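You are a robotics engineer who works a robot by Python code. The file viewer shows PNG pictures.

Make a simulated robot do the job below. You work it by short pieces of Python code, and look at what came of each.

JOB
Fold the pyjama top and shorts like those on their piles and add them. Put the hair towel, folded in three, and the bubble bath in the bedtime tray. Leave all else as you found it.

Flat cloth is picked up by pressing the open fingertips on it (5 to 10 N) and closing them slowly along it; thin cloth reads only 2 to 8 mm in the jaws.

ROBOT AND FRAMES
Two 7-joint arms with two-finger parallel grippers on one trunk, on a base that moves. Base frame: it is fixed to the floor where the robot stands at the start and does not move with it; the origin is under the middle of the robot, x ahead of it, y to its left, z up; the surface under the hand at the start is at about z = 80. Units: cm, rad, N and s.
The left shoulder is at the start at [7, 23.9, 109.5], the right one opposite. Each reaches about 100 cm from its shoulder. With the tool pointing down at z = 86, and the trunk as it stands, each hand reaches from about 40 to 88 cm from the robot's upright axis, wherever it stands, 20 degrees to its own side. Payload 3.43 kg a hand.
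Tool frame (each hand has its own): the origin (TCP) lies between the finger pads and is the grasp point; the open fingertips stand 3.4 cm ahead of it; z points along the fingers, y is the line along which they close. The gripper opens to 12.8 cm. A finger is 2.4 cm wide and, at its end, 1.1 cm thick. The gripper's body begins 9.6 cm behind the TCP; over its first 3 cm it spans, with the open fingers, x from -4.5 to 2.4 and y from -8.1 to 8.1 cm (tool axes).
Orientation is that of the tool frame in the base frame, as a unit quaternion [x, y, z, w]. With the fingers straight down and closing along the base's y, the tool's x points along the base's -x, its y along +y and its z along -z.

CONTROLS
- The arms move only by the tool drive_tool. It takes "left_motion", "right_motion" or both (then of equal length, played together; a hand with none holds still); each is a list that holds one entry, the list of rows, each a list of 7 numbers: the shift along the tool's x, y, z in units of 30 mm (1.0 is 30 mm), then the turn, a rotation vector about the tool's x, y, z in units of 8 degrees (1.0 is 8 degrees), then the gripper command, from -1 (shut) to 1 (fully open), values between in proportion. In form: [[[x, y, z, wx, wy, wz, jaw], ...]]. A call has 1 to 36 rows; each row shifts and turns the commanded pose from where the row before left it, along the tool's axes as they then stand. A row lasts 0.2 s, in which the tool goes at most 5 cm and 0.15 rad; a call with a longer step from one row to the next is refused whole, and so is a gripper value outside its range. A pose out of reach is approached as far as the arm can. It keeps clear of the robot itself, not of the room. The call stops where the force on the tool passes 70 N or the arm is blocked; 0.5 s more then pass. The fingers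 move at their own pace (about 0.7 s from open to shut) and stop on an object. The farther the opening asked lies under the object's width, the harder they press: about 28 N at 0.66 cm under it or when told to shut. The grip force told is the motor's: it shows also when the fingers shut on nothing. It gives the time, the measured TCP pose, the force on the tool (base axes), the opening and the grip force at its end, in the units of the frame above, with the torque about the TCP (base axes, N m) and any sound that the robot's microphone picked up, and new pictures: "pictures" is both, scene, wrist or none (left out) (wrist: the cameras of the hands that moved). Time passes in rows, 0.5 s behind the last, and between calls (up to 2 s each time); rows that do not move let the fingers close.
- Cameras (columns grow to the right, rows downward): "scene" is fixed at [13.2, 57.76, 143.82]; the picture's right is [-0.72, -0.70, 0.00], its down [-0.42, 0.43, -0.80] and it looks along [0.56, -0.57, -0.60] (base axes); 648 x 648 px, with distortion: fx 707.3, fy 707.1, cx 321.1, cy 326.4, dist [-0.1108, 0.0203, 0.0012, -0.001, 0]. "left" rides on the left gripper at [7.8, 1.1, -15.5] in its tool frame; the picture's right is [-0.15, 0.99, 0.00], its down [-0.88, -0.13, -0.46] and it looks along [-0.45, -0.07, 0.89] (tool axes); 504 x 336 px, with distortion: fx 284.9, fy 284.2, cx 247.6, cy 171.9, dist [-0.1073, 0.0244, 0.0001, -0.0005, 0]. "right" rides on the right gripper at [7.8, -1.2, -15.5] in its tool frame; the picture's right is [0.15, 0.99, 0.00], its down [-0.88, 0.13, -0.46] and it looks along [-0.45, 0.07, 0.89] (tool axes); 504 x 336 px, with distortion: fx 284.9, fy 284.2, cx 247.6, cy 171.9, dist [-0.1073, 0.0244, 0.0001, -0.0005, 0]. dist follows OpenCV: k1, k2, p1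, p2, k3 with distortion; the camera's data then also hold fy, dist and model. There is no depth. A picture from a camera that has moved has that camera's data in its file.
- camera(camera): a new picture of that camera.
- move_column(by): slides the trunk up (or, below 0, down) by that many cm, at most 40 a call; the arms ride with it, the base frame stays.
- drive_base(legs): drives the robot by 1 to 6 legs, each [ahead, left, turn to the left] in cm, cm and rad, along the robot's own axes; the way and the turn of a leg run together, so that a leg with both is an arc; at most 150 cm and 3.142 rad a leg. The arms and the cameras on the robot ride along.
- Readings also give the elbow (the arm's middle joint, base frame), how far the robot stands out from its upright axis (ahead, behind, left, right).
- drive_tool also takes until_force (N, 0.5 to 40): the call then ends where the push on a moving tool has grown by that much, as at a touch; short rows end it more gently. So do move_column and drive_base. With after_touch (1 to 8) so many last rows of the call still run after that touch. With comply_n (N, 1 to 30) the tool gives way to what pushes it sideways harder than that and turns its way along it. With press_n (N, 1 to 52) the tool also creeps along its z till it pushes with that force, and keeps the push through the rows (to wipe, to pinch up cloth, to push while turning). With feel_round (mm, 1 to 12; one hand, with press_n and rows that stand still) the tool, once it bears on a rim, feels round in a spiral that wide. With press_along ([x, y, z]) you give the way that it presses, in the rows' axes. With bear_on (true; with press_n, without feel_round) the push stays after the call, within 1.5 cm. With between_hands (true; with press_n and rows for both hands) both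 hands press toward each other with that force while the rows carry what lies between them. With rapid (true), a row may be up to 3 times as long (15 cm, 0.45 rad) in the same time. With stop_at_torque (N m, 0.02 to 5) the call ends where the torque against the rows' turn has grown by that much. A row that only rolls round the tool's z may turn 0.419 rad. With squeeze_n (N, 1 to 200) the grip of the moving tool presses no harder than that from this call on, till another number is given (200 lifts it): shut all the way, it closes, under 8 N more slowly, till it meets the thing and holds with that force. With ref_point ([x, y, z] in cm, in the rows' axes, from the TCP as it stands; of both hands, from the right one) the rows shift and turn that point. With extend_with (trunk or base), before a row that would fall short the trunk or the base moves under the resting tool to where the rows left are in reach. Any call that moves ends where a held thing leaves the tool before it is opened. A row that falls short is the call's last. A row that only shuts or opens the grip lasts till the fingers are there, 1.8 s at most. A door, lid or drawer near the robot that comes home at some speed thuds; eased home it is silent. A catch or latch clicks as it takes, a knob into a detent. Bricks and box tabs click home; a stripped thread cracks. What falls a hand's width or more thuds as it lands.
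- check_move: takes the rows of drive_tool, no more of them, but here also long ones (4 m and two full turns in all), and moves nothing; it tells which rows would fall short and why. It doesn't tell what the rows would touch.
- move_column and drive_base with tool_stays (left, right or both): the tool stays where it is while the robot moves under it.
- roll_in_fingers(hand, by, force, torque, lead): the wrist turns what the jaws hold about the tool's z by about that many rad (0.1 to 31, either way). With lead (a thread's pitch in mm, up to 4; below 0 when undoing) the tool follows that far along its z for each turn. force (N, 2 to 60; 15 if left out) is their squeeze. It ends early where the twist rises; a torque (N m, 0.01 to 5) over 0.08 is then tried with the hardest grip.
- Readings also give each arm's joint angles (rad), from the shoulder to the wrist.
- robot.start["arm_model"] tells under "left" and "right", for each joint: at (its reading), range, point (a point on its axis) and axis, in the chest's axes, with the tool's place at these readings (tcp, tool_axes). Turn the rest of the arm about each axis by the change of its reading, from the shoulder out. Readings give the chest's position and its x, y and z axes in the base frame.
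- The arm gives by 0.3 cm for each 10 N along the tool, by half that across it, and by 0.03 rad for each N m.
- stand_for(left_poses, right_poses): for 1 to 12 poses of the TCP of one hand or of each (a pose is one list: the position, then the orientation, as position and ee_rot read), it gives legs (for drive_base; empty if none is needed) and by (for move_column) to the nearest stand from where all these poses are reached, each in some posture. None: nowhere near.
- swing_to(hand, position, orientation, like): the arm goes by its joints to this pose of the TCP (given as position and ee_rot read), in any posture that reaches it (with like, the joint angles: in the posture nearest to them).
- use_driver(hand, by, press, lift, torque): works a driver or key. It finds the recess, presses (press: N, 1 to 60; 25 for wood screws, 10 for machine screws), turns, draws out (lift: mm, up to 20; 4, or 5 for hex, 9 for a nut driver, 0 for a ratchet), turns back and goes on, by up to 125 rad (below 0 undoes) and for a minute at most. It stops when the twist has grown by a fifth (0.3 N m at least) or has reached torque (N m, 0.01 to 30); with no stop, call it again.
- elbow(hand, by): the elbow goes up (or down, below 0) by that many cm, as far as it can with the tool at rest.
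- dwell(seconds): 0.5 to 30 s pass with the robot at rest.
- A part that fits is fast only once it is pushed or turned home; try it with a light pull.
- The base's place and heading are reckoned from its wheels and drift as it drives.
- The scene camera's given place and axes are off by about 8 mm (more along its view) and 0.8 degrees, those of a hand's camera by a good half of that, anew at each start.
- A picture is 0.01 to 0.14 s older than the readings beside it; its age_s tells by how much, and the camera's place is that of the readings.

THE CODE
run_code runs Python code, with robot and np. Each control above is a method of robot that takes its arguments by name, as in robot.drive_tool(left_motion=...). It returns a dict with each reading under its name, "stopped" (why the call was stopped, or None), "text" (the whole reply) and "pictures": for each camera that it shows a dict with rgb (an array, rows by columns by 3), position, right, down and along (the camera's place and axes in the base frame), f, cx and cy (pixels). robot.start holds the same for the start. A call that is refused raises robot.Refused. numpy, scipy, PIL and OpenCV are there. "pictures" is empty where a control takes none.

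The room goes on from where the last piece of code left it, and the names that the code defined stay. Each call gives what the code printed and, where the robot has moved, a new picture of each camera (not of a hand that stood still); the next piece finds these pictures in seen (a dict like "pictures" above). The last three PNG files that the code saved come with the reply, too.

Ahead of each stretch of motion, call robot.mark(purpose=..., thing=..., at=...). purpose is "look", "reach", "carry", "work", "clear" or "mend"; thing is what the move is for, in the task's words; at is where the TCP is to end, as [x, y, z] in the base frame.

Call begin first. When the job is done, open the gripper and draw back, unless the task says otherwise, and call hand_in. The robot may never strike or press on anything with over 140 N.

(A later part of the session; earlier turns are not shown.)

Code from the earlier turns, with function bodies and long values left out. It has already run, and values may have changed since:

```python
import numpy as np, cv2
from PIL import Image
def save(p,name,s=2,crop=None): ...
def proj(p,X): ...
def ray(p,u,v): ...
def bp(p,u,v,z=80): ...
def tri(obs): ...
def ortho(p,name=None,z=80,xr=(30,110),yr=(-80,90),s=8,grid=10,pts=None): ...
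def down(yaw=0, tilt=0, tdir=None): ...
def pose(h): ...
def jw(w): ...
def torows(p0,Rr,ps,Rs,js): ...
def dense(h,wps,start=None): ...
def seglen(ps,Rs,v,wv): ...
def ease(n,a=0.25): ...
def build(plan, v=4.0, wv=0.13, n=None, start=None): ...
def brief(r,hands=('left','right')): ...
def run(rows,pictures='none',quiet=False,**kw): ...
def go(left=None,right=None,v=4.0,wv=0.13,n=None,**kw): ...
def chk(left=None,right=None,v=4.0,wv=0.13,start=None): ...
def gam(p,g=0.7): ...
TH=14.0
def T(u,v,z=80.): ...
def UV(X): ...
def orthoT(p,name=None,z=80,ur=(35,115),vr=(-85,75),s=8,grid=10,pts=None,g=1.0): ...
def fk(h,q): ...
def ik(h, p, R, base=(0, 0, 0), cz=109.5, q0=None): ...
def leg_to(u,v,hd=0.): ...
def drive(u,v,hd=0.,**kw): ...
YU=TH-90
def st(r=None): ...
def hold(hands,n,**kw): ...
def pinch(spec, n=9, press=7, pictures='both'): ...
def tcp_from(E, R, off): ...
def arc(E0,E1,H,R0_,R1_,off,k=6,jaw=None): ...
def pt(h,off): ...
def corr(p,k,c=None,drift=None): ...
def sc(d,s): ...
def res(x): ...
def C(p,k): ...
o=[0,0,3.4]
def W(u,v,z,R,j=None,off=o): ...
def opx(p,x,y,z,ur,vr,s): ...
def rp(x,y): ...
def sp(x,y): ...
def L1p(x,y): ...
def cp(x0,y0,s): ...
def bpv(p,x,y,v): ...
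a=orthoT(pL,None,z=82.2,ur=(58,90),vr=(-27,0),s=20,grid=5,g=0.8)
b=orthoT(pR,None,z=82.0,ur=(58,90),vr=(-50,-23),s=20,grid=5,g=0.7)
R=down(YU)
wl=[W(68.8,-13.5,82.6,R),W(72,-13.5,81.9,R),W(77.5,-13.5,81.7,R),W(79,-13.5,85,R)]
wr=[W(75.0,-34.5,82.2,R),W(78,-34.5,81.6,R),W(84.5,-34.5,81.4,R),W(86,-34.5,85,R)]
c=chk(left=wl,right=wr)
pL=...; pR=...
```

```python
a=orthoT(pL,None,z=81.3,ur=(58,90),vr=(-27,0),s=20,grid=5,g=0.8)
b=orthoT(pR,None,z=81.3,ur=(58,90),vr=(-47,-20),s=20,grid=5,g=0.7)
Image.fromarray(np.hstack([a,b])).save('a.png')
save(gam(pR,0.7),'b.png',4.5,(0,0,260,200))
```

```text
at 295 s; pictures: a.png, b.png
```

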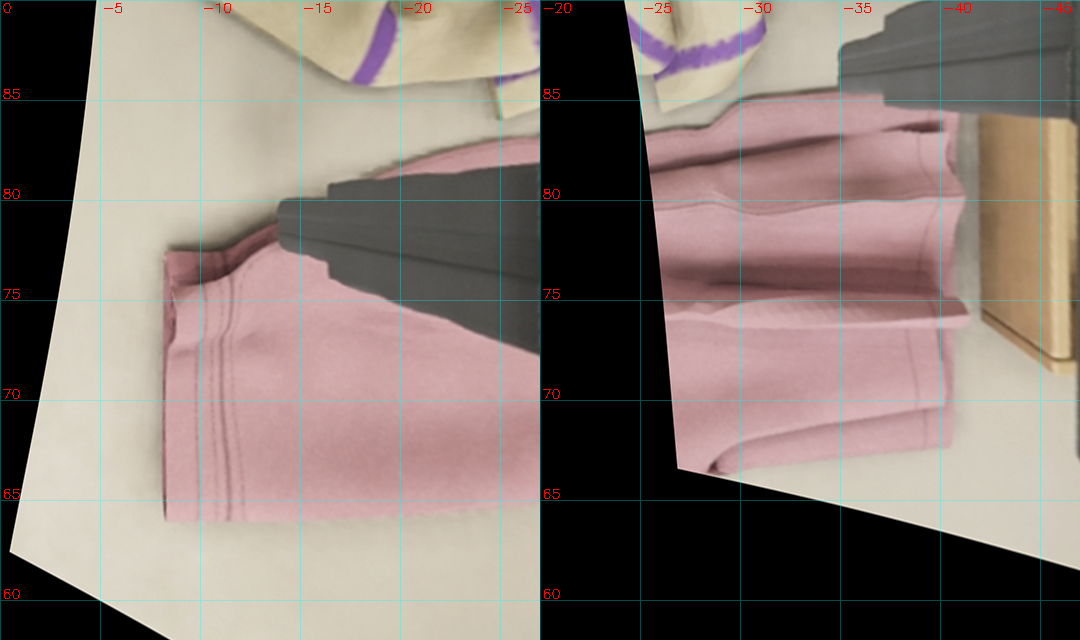

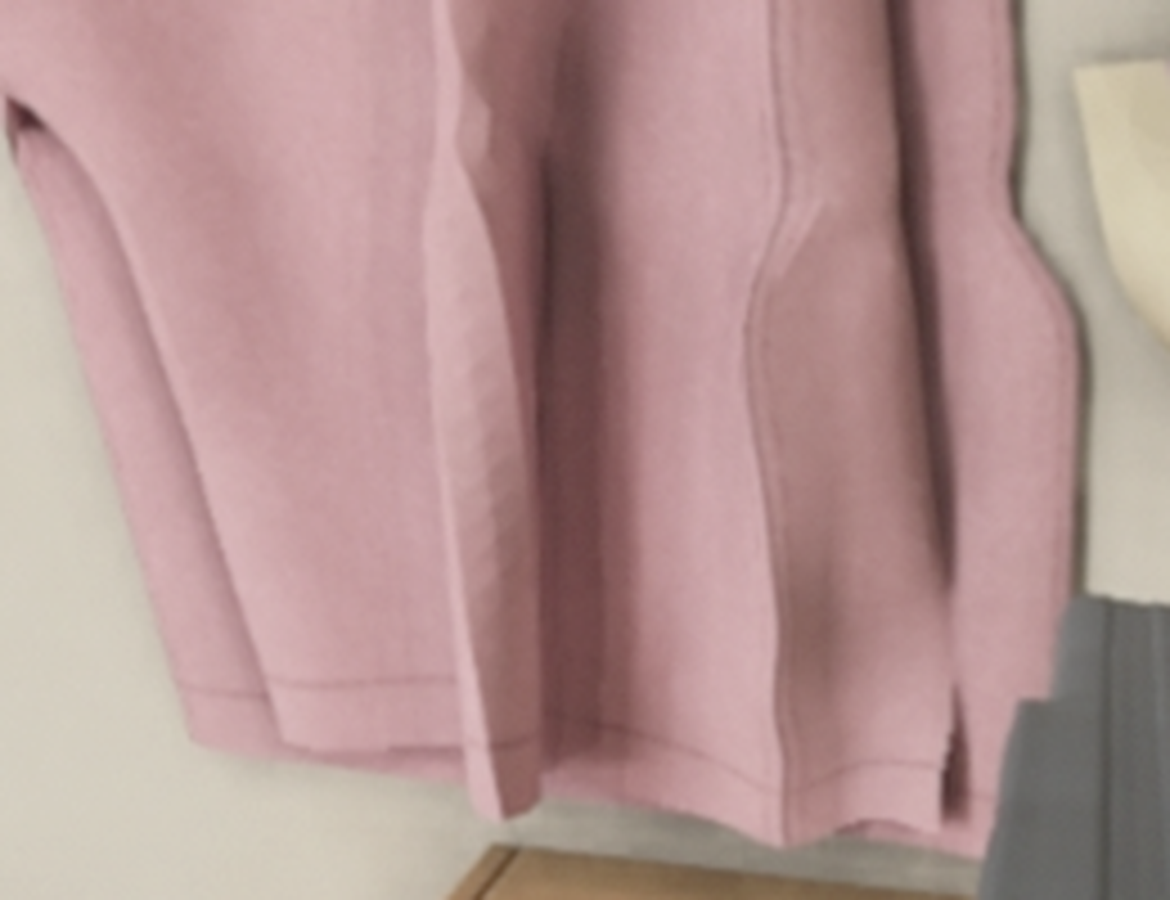

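```python
robot.mark(purpose='mend',thing='pyjama shorts: side seam of upper leg',at=[float(x) for x in T(80.4,-35.5,84.7)])
R=down(YU)
wl=[W(77,-11,90,R,jw(2)),W(74,-8,96,R,jw(4)),W(72,-6,100,R,jw(4))]
wr=[W(82,-35.3,86,R,jw(2.6)),W(80.5,-35.5,84,R,jw(3.0)),W(80.4,-35.5,81.3,R,jw(3.0))]
c=chk(left=wl,right=wr)
if 'every row is in reach' in c['text']:
    r=go(left=wl,right=wr,v=2.5,pictures='wrist');st()
    pL=C(r['pictures']['left'],'left');pR=C(r['pictures']['right'],'right')
    save(gam(pR,0.7),'b.png',2.5)
```

```text
every row is in reach
left p [71.42, 11.69, 103.5] yaw -75.8 z [ 0. -0. -1.] F [0.0, 1.2, -0.7] w 3.99 g 0.0 q [ 1.98  0.63 -1.74  1.59  1.9  -1.64 -0.63] el [42.96, 30.73, 123.99]
right p [86.43, -14.89, 84.66] yaw -76.2 z [ 0. -0. -1.] F [0.8, 0.0, 0.0] w 3.0 g 0.1 q [ 1.85  0.23 -2.14  1.27 -1.14  1.19 -0.68] el [69.77, -42.87, 120.03]
t 297.3 stopped None base [15.52, -24.3, 0.253] chest [16.0, -24.68, 109.54]
left joints allow a turn about the tool's z of : [2.443, -3.84]
right joints allow a turn about the tool's z of : [3.84, -2.269]
left tcp uv [ 72.13  -5.94 103.5 ] tip [ 72.13  -5.94 100.1 ] w 3.99
right tcp uv [ 80.26 -35.36  84.66] tip [ 80.26 -35.37  81.26] w 3.0
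at 297 s; pictures: scene, right, left, b.png
```

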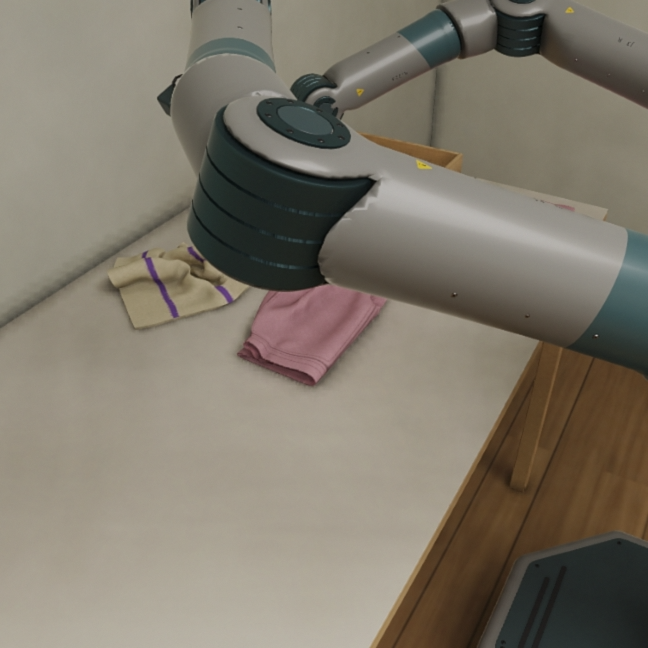

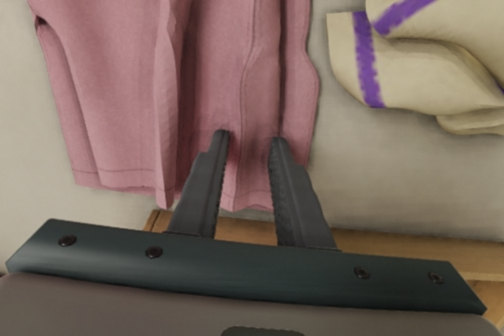

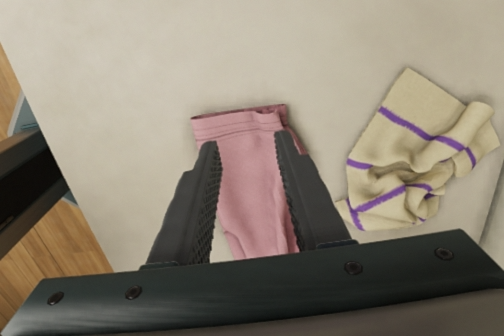

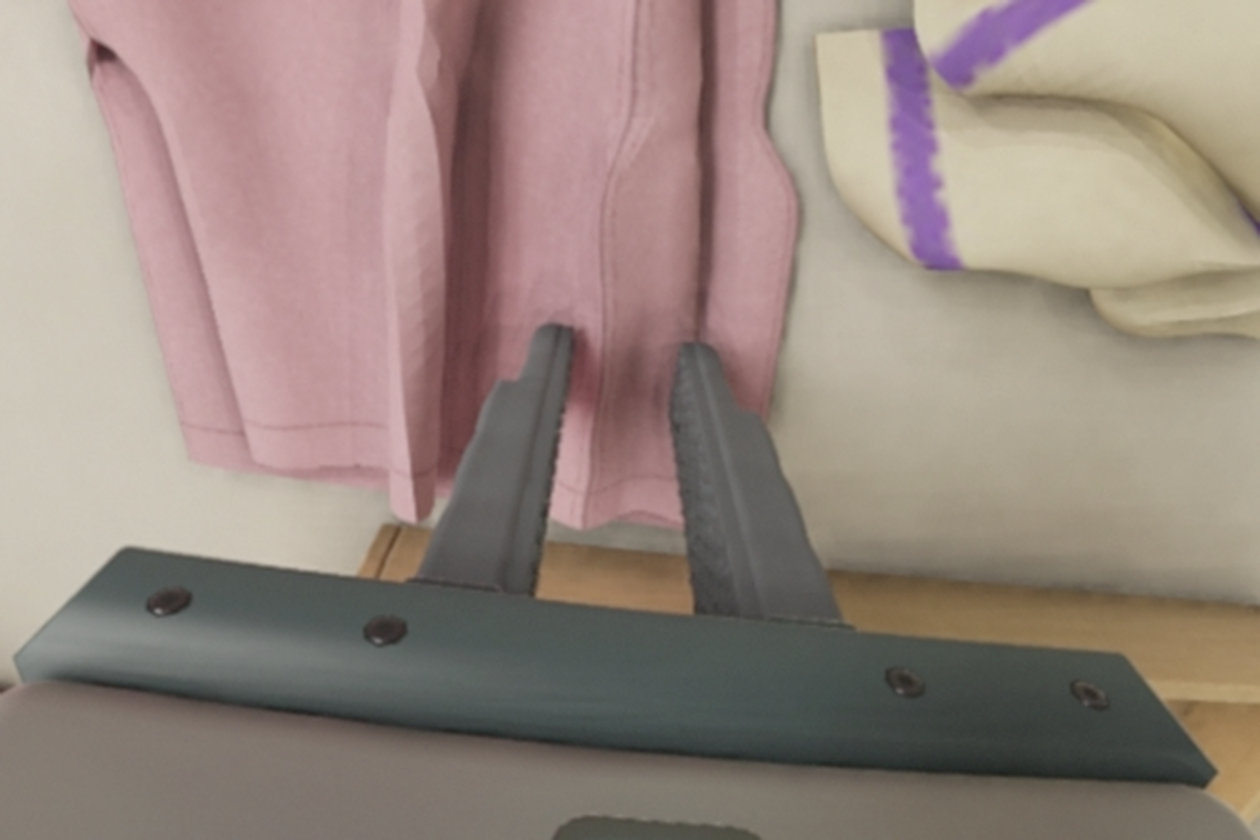

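```python
R=down(YU)
r=go(right=[W(79.9,-35.5,81.0,R,-1)],n=5,quiet=True);r=hold(['right'],2);st()
if r['right_width']>0.08:
    r=go(right=[W(82,-35.5,82.8,down(YU,3,TH)),W(85.3,-35.5,82.3,down(YU,6,TH))],v=1.2,pictures='wrist');st()
pR=C(robot.camera(camera='right')['pictures']['right'],'right');save(gam(pR,0.7),'b.png',2.5)
```

```text
right p [86.28, -15.2, 84.47] yaw -75.8 z [ 0.    0.01 -1.  ] F [0.3, -0.5, 0.2] w 0.21 g 27.9 q [ 1.85  0.24 -2.14  1.3  -1.14  1.18 -0.67] el [69.91, -43.11, 119.68]
t 299.5 stopped None base [15.52, -24.3, 0.253] chest [15.99, -24.68, 109.54]
left_mean force : [-0.49, 0.16, -0.06]
right_mean force : [0.21, 0.12, 0.98]
right joints allow a turn about the tool's z of : [3.84, -2.269]
left tcp uv [ 72.12  -5.95 103.49] tip [ 72.13  -5.95 100.09] w 3.99
right tcp uv [ 80.04 -35.62  84.47] tip [ 80.05 -35.6   81.07] w 0.21
right p [90.84, -13.8, 85.55] yaw -76.3 z [ 0.1   0.02 -0.99] F [-0.2, -0.2, 0.2] w 0.2 g 28.2 q [ 1.85  0.19 -2.15  1.17 -1.17  1.15 -0.72] el [69.88, -41.15, 119.63]
t 301.6 stopped None base [15.52, -24.3, 0.253] chest [16.0, -24.67, 109.5]
right joints allow a turn about the tool's z of : [3.84, -2.269]
left tcp uv [ 72.08  -5.95 103.48] tip [ 72.08  -5.96 100.08] w 3.99
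right tcp uv [ 84.8  -35.37  85.55] tip [ 85.15 -35.38  82.17] w 0.2
at 302 s; pictures: scene, right, b.png
```

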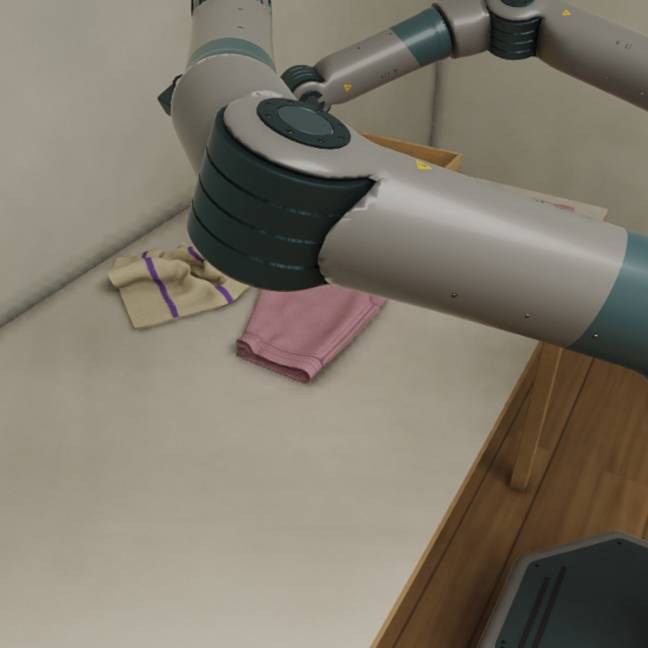

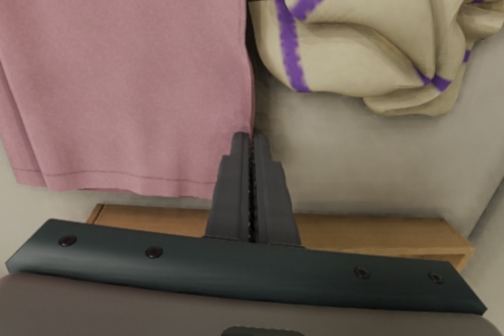

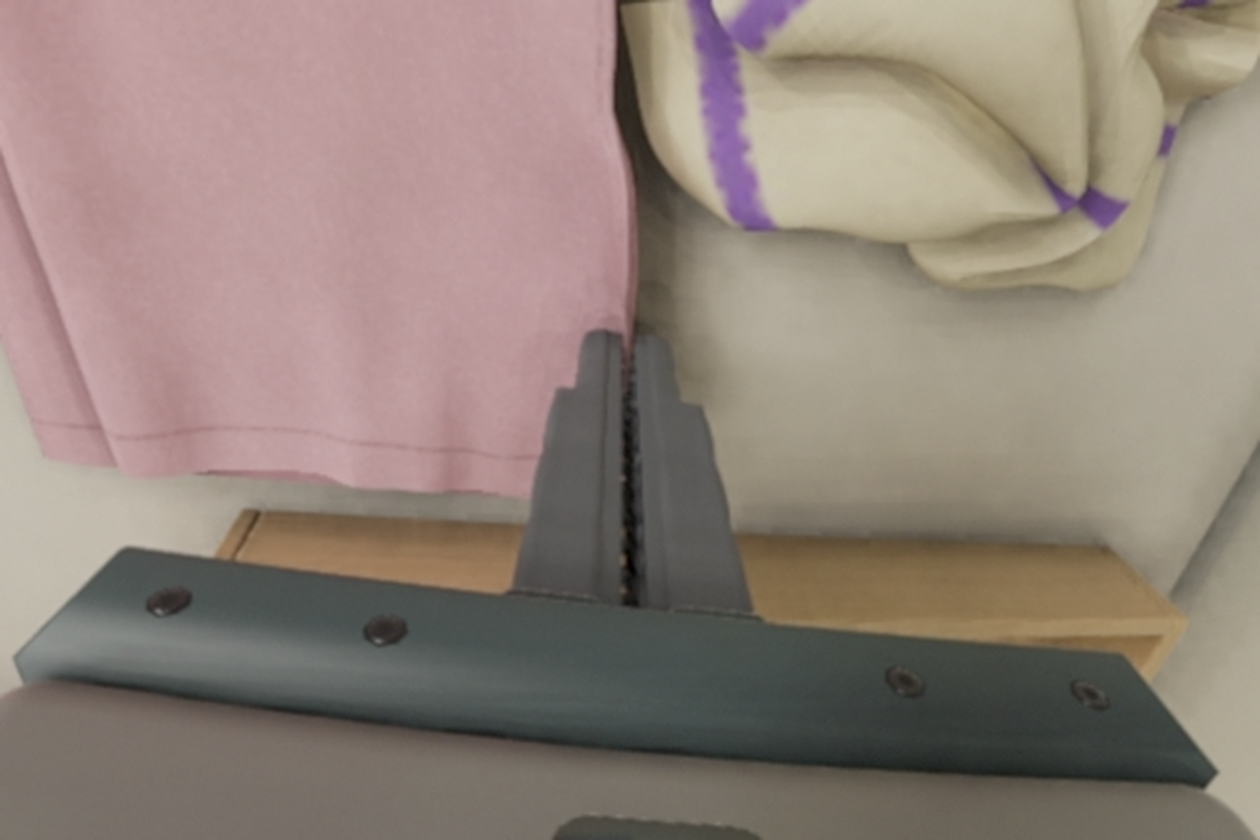

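```python
robot.mark(purpose='reach',thing='pyjama shorts at the crotch line',at=[float(x) for x in T(75,-29,99.4)])
r=go(right=[W(85.5,-35.5,82.2,down(YU,6,TH),jw(2.2))],n=3,quiet=True)
wr=[W(85.3,-35.3,86,down(YU,4,TH),jw(3)),W(81,-33,93,down(YU+40),jw(5)),W(75,-29,96,down(TH),jw(5.5))]
wl=[W(72,-3,100,down(YU)),W(72,1,100,down(YU)),W(72,5,100,down(YU))]
c=chk(left=wl,right=wr)
if 'every row is in reach' in c['text']:
    r=go(left=wl,right=wr,v=3.5,pictures='both');st()
    pL=C(r['pictures']['left'],'left');pR=C(r['pictures']['right'],'right');ps=C(r['pictures']['scene'],'scene')
    orthoT(pR,'a.png',z=81.2,ur=(55,95),vr=(-60,0),s=18,grid=5,g=0.7)
    p0s=C(robot.start['pictures']['scene'],'scene')
    orthoT(p0s,'b.png',z=82.6,ur=(35,80),vr=(-88,-40),s=18,grid=5,g=0.7)
```

```text
every row is in reach
left p [68.82, 22.28, 103.38] yaw -76.4 z [ 0. -0. -1.] F [-0.5, -0.6, -0.2] w 3.99 g 0.1 q [ 1.99  0.81 -1.75  1.57  1.86 -1.7  -0.83] el [37.49, 35.32, 122.12]
right p [79.92, -10.17, 99.51] yaw 13.9 z [ 0. -0. -1.] F [-0.1, -0.2, -0.1] w 5.46 g 0.1 q [ 1.97  0.22 -1.86  1.36 -1.15  1.47 -2.07] el [68.23, -42.24, 125.22]
t 306.8 stopped None base [15.52, -24.3, 0.253] chest [15.94, -24.61, 109.43]
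left joints allow a turn about the tool's z of : [2.094, -4.014]
right joints allow a turn about the tool's z of : [5.411, -0.873]
left tcp uv [ 72.17   4.97 103.38] tip [72.16  4.96 99.98] w 3.99
right tcp uv [ 75.09 -29.2   99.51] tip [ 75.09 -29.21  96.11] w 5.46
at 307 s; pictures: scene, right, left, a.png, b.png
```

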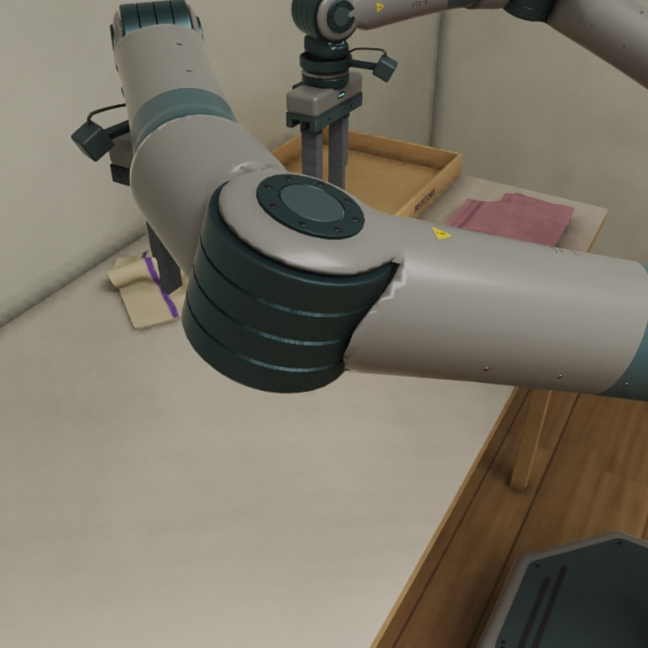

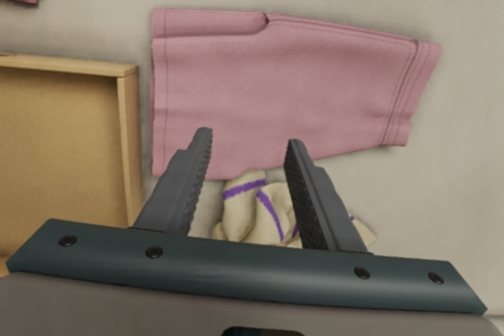

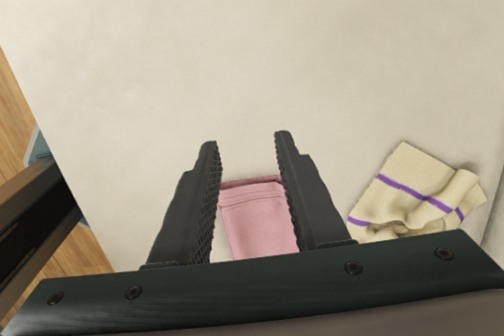

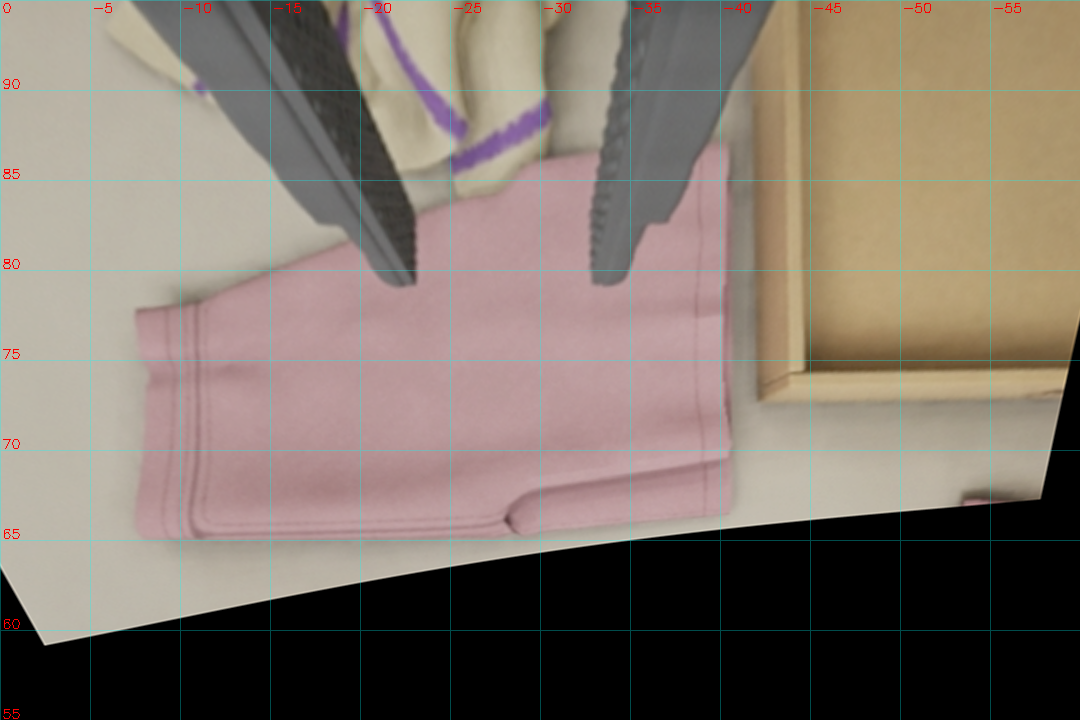

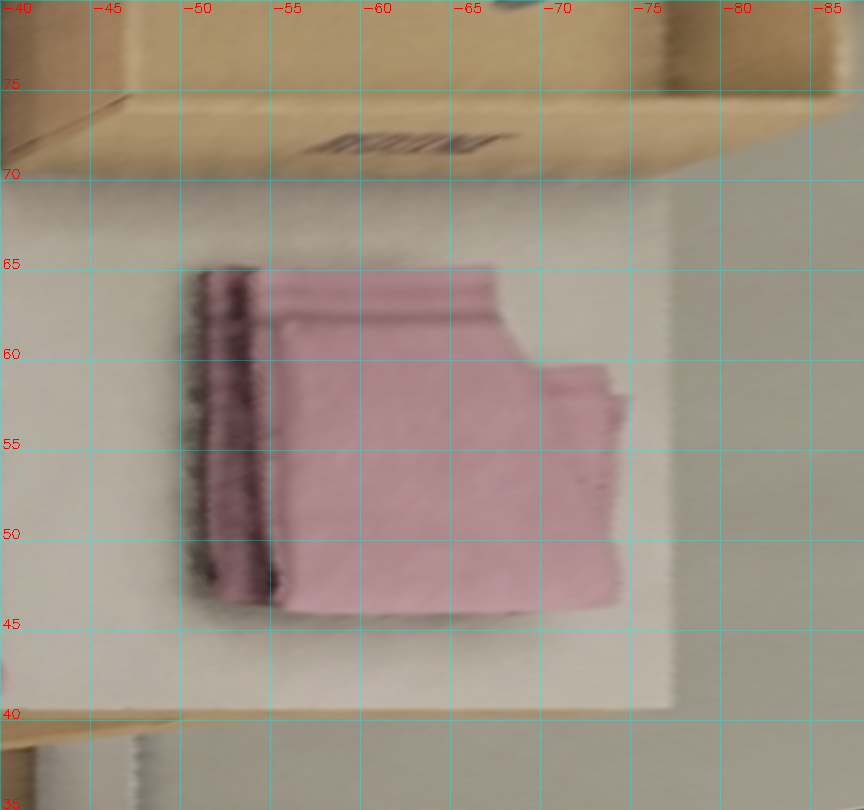

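```python
R=down(TH)
robot.mark(purpose='reach',thing='pyjama shorts at the crotch line',at=[float(x) for x in T(74.7,-27.3,84)])
r=go(right=[W(74.7,-27.3,86,R,jw(5.5)),W(74.7,-27.3,81.0,R,jw(5.5))],v=3,quiet=True)
robot.mark(purpose='work',thing='pyjama shorts: pinch at the fold line',at=[float(x) for x in T(74.7,-27.3,83.8)])
r=hold(['right'],5,press_n=7);st()
r=pinch({'right':0},n=10,press=7,pictures='wrist')
pR=C(r['pictures']['right'],'right');save(gam(pR,0.7),'b.png',2.5)
```

```text
right p [79.09, -8.31, 83.86] yaw 14.5 z [ 0. -0. -1.] F [-0.9, -1.6, 7.8] w 5.44 g 0.0 q [ 1.77  0.18 -1.96  1.4  -1.31  1.27 -1.99] el [70.26, -39.88, 117.07]
t 309.9 stopped None base [15.52, -24.3, 0.251] chest [15.81, -24.58, 109.56]
left_mean force : [0.1, -0.08, -0.25]
right_mean force : [-0.12, -0.78, 3.02]
right joints allow a turn about the tool's z of : [5.236, -1.047]
left tcp uv [ 72.12   4.95 103.39] tip [72.12  4.94 99.99] w 3.99
right tcp uv [ 74.73 -27.2   83.86] tip [ 74.73 -27.2   80.46] w 5.44
right p [79.09, -8.31, 83.9] yaw 14.5 z [ 0.    0.01 -1.  ] F [-0.9, 0.8, 6.9] w 0.83 g 20.9 q [ 1.77  0.18 -1.95  1.41 -1.31  1.26 -1.99] el [70.03, -40.15, 116.67]
t 314.3 stopped None base [15.52, -24.3, 0.251] chest [15.81, -24.55, 109.56]
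left_mean force : [0.04, 0.08, 0.12]
right_mean force : [-0.07, 0.24, 7.19]
right joints allow a turn about the tool's z of : [5.236, -1.047]
left tcp uv [ 72.13   4.95 103.4 ] tip [ 72.13   4.94 100.  ] w 3.99
right tcp uv [ 74.73 -27.2   83.9 ] tip [ 74.74 -27.18  80.5 ] w 0.83
at 314 s; pictures: scene, right, b.png
```

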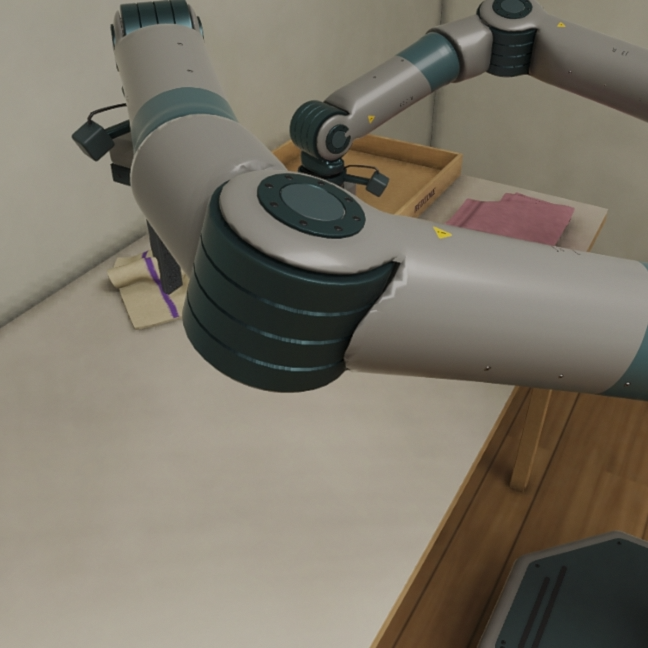

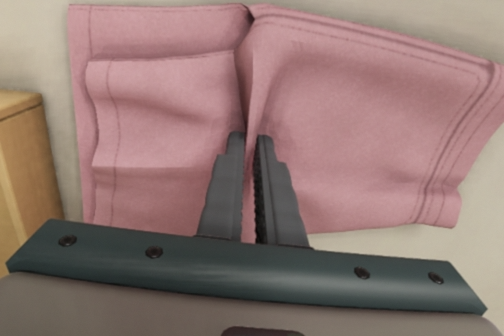

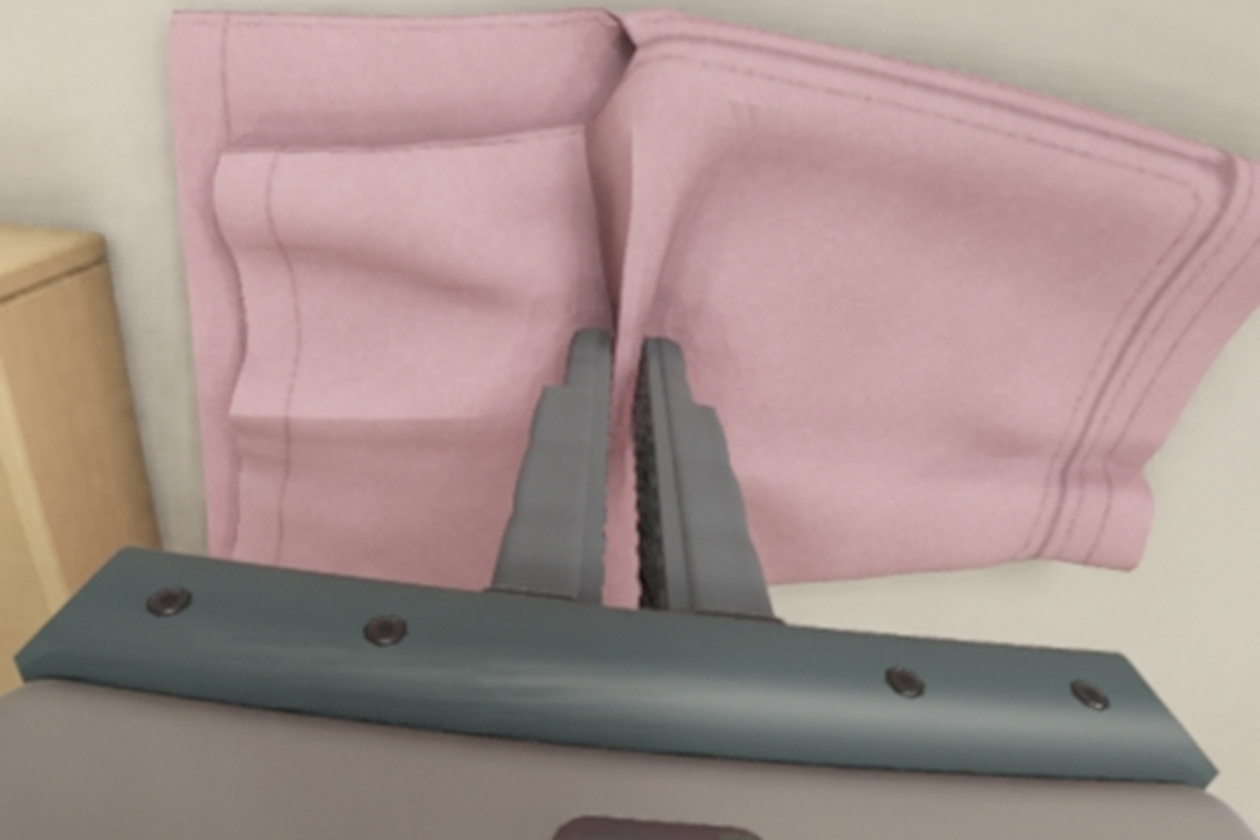

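```python
R=down(TH)
robot.mark(purpose='carry',thing='pyjama shorts to their pile',at=[float(x) for x in T(50,-63.7,88.5)])
r=go(right=[W(74.7,-26.5,89,R)],v=1.8,pictures='both');st()
pR=C(r['pictures']['right'],'right');save(gam(pR,0.7),'b.png',2.5)
pL=C(robot.camera(camera='left')['pictures']['left'],'left');save(gam(pL,0.8),'a.png',5,(170,130,400,290))
```

```text
right p [78.88, -7.53, 91.94] yaw 14.1 z [-0.01 -0.01 -1.  ] F [1.2, 0.3, -0.4] w 0.81 g 20.0 q [ 1.86  0.17 -1.88  1.37 -1.23  1.4  -2.01] el [69.06, -39.66, 120.95]
t 316.2 stopped None base [15.52, -24.3, 0.253] chest [15.88, -24.63, 109.58]
right joints allow a turn about the tool's z of : [5.411, -1.047]
left tcp uv [ 72.16   4.95 103.38] tip [72.16  4.94 99.98] w 3.99
right tcp uv [ 74.72 -26.39  91.94] tip [ 74.68 -26.41  88.54] w 0.81
at 316 s; pictures: scene, right, b.png, a.png
```

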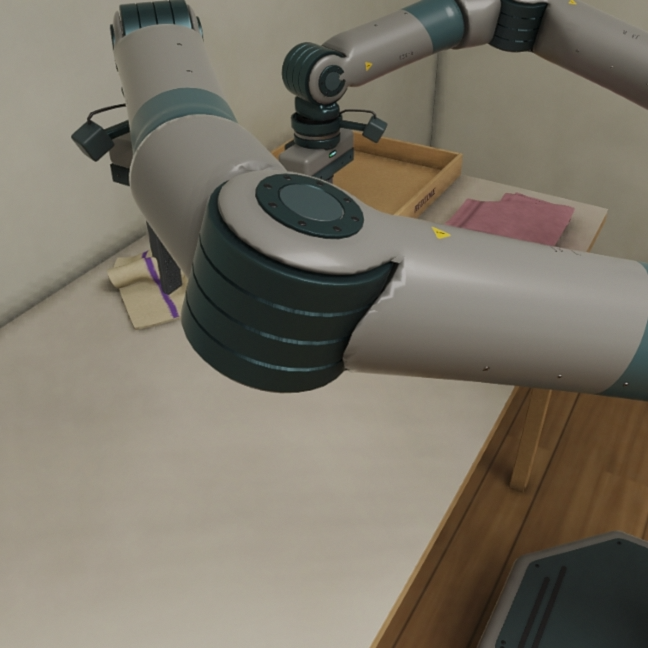

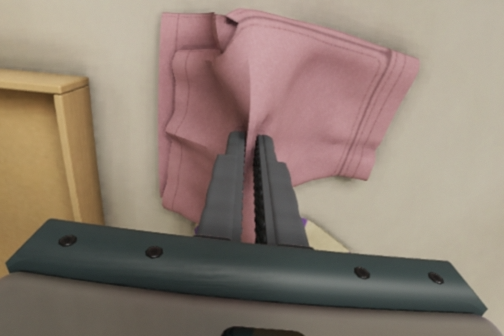

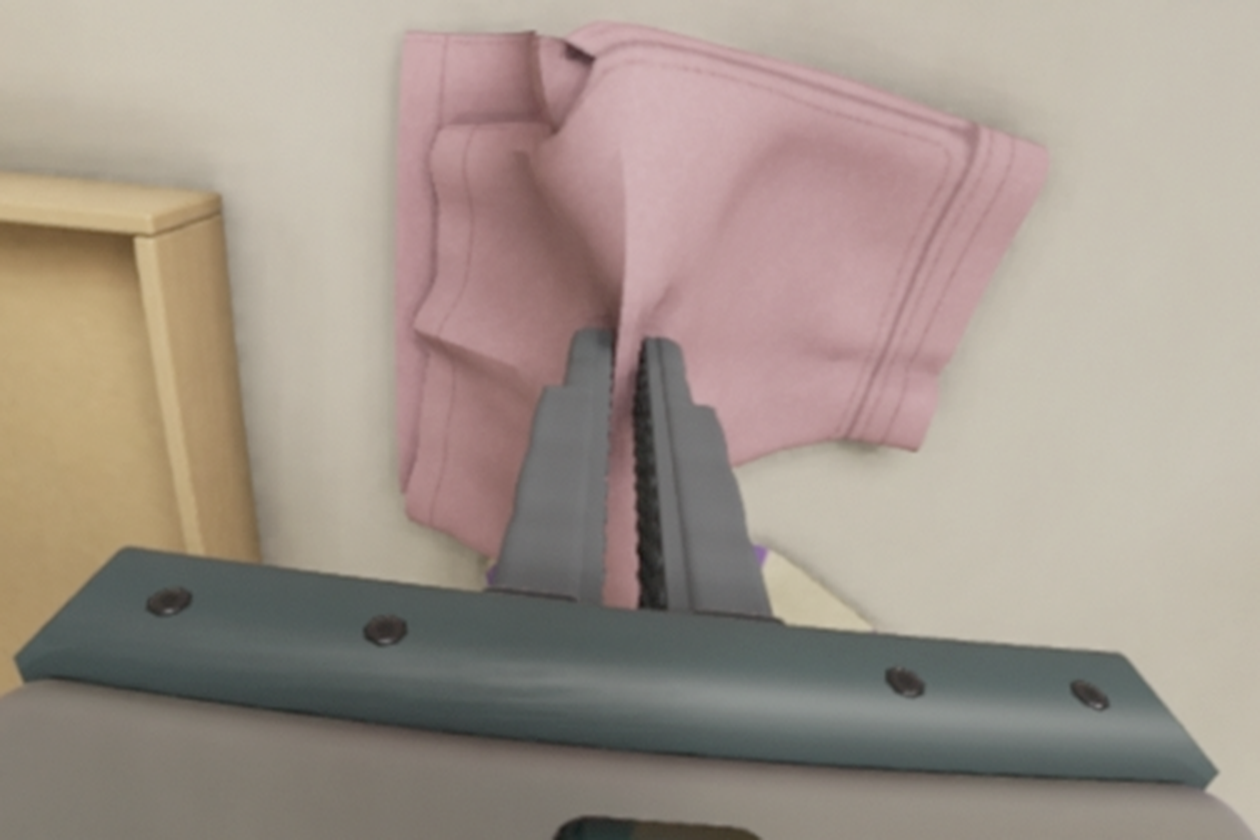

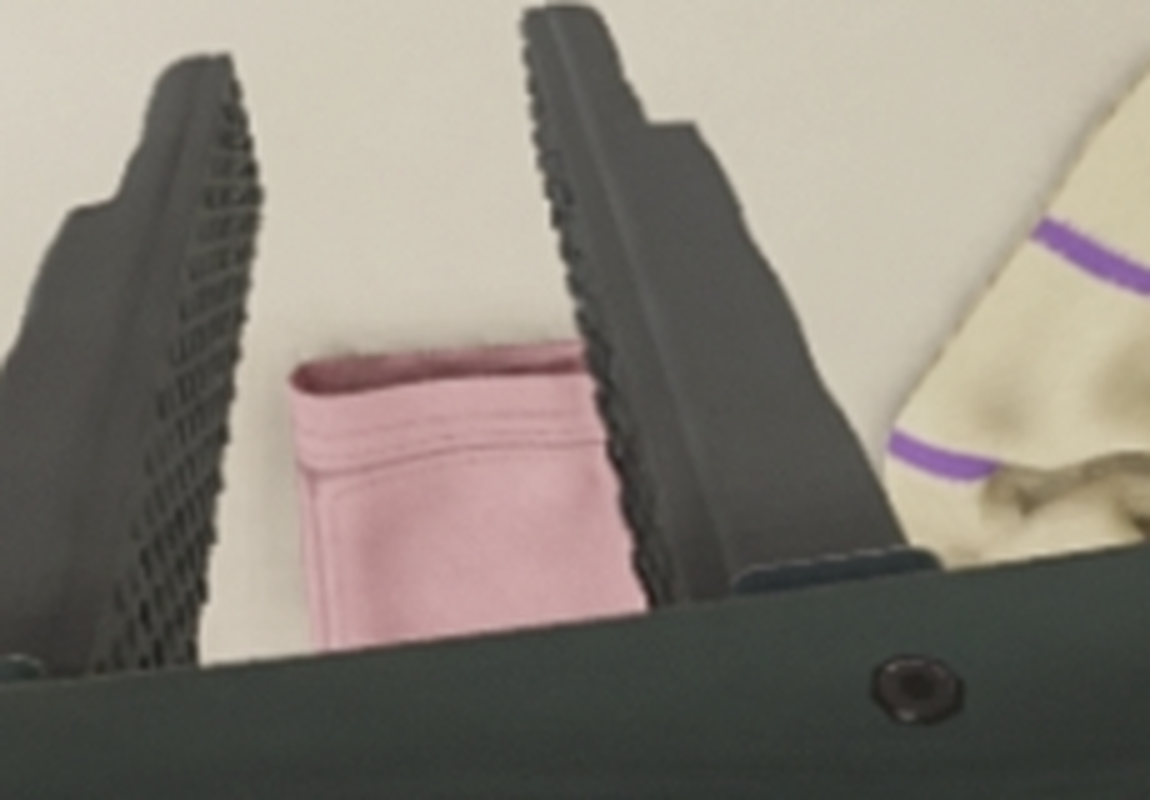

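```python
wr=[W(74,-26.5,98,down(TH)),W(69,-34,104,down(TH-20)),W(64,-50,105,down(TH-60)),W(63,-63.7,102.5,down(YU))]
c=chk(right=wr)
if 'every row is in reach' in c['text']:
    r=go(right=wr,v=2.8,wv=0.1,pictures='both');st()
    pR=C(r['pictures']['right'],'right');save(gam(pR,0.7),'b.png',2.5)
    ps=C(r['pictures']['scene'],'scene');save(gam(ps,0.7),'c.png',5,(400,60,620,280))
```

```text
every row is in reach
right p [76.34, -46.75, 105.89] yaw -76.4 z [ 0.  0. -1.] F [-0.1, -0.5, -1.2] w 0.71 g 17.9 q [ 2.4   0.96 -2.16  1.86 -1.12  1.57 -0.8 ] el [55.27, -73.67, 128.19]
t 321.9 stopped None base [15.52, -24.3, 0.253] chest [15.87, -24.8, 109.69]
right joints allow a turn about the tool's z of : [3.84, -2.269]
left tcp uv [ 72.06   5.06 103.33] tip [72.06  5.05 99.93] w 3.99
right tcp uv [ 62.76 -63.83 105.89] tip [ 62.77 -63.82 102.49] w 0.71
at 322 s; pictures: scene, right, b.png, c.png
```

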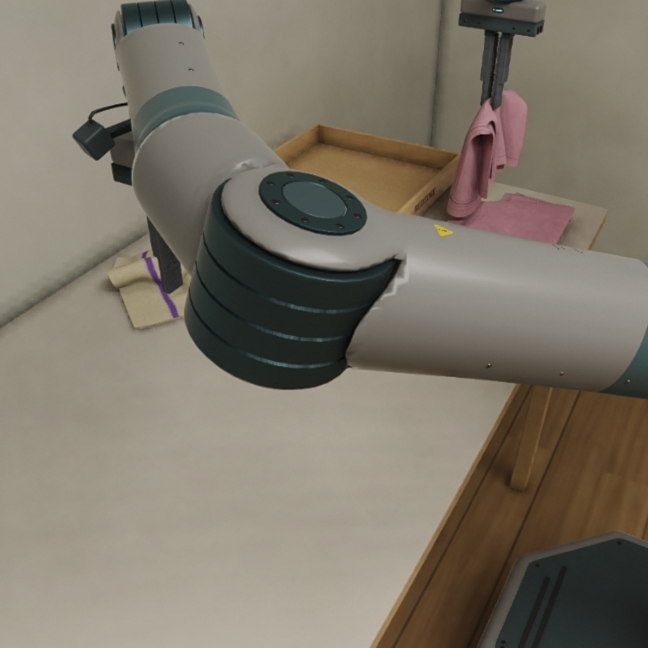

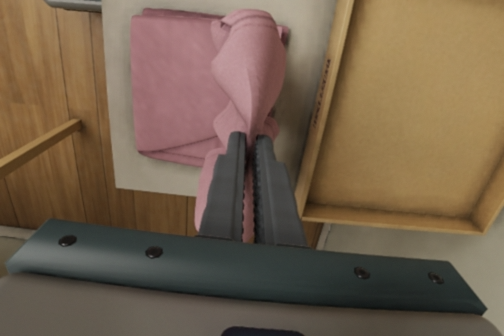

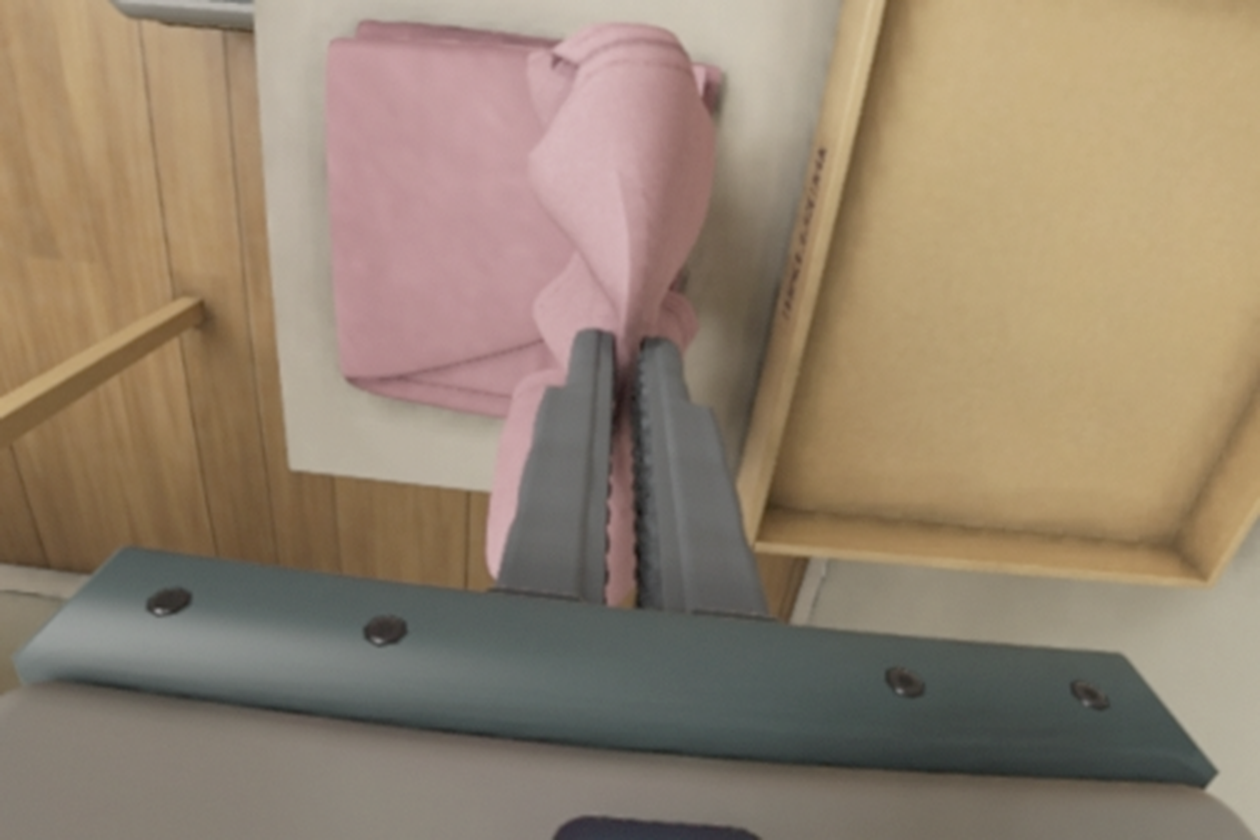

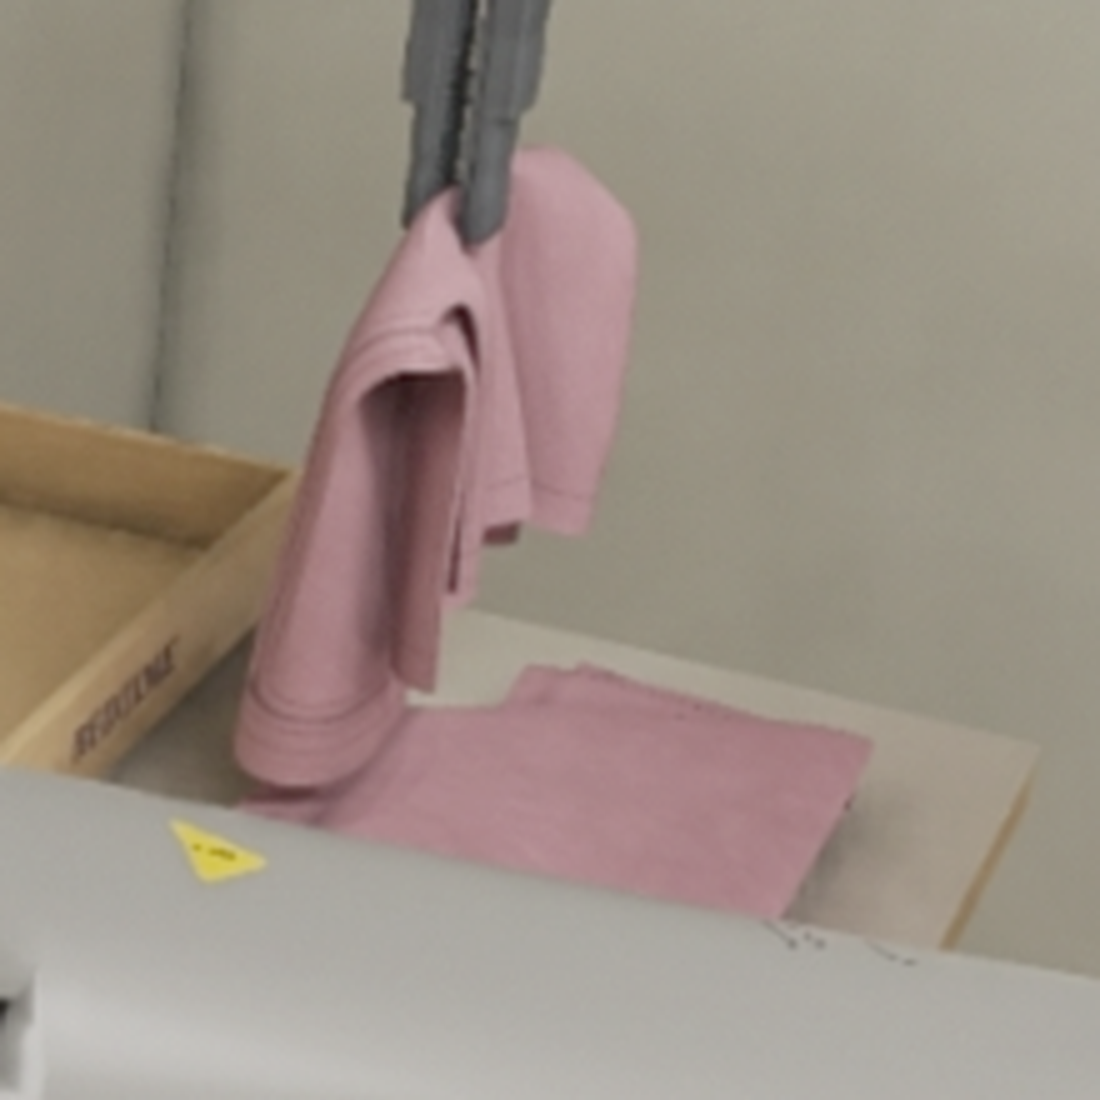

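```python
a=cp(0,0,2.5)
for nm,px,zs in (('near-left top',(332,40),(82.2,82.8,83.4)),('near-right top',(347,378),(82.2,82.8,83.4)),('near-left low',(360,22),(81,)),('far-left',(720,70),(81.5,82.8)),('tray near right rim',(755,548),(84,85,86)),('tray far right rim',(1212,584),(84,85,86)),('tray floor nr',(772,508),(80.6,)),('tray floor fr',(1178,550),(80.6,)),('table corner',(289,469),(80.1,)),('seam edge',(620,22),(92,95,98))):
    print(nm,[UV(bp(pR,*a(*px),z)) for z in zs])
b=cp(400,60,5)
print(tri([(pR,*a(347,378)),(ps,*b(873,742))]),UV(tri([(pR,*a(347,378)),(ps,*b(873,742))])[0]))
print('tip in scene',proj(ps,pt('right',o)[None]),b(445,238))
trayR=pR
```

```text
near-left top [array([ 47.31, -56.16,  82.2 ]), array([ 47.53, -56.16,  82.8 ]), array([ 47.75, -56.16,  83.4 ])]
near-right top [array([ 47.77, -74.84,  82.2 ]), array([ 47.98, -74.56,  82.8 ]), array([ 48.2 , -74.27,  83.4 ])]
near-left low [array([ 48.33, -55.15,  81.  ])]
far-left [array([ 66.99, -55.1 ,  81.5 ]), array([ 66.82, -55.13,  82.8 ])]
tray near right rim [array([ 74.52, -82.64,  84.  ]), array([ 74.18, -81.94,  85.  ]), array([ 73.85, -81.23,  86.  ])]
tray far right rim [array([109.34, -81.93,  84.  ]), array([108.07, -81.25,  85.  ]), array([106.81, -80.56,  86.  ])]
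tray floor nr [array([ 76.07, -81.54,  80.6 ])]
tray floor fr [array([108.71, -81.42,  80.6 ])]
table corner [array([ 42.67, -83.28,  80.1 ])]
seam edge [array([ 61.64, -54.25,  92.  ]), array([ 61.65, -54.43,  95.  ]), array([ 61.67, -54.62,  98.  ])]
(array([ 63.88, -61.8 ,  81.63]), [0.5414251983450793, 0.5414251983450588]) [ 47.03 -75.42  81.63]
tip in scene [[486.18 104.3 ]] (488.6, 107.2)
at 322 s; pictures: none, as the robot has not moved
```

```python
R=down(YU)
wr=[W(65.3,-65.0,101.8,R),W(64.3,-65.1,99.3,R),W(61,-65.1,96.8,down(YU,3,TH+180)),W(57.5,-65.1,94.3,down(YU,6,TH+180))]
c=chk(right=wr)
if 'every row is in reach' in c['text']:
    r=go(right=wr,v=1.4,pictures='both');st()
    pR=C(r['pictures']['right'],'right');save(gam(pR,0.7),'b.png',2.5)
    ps=C(r['pictures']['scene'],'scene');save(gam(ps,0.7),'c.png',6,(420,100,620,270))
```

```text
every row is in reach
right p [71.9, -49.11, 97.79] yaw -75.9 z [-0.1  -0.03 -0.99] F [0.2, -0.6, -0.3] w 0.71 g 17.4 q [ 2.27  1.08 -2.14  2.01 -1.19  1.57 -0.74] el [55.33, -76.97, 122.78]
t 326.5 stopped None base [15.52, -24.3, 0.253] chest [15.87, -24.81, 109.66]
right joints allow a turn about the tool's z of : [3.84, -2.269]
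left tcp uv [ 72.07   5.04 103.33] tip [72.07  5.03 99.93] w 3.99
right tcp uv [ 57.88 -65.05  97.79] tip [ 57.53 -65.06  94.41] w 0.71
at 327 s; pictures: scene, right, b.png, c.png
```

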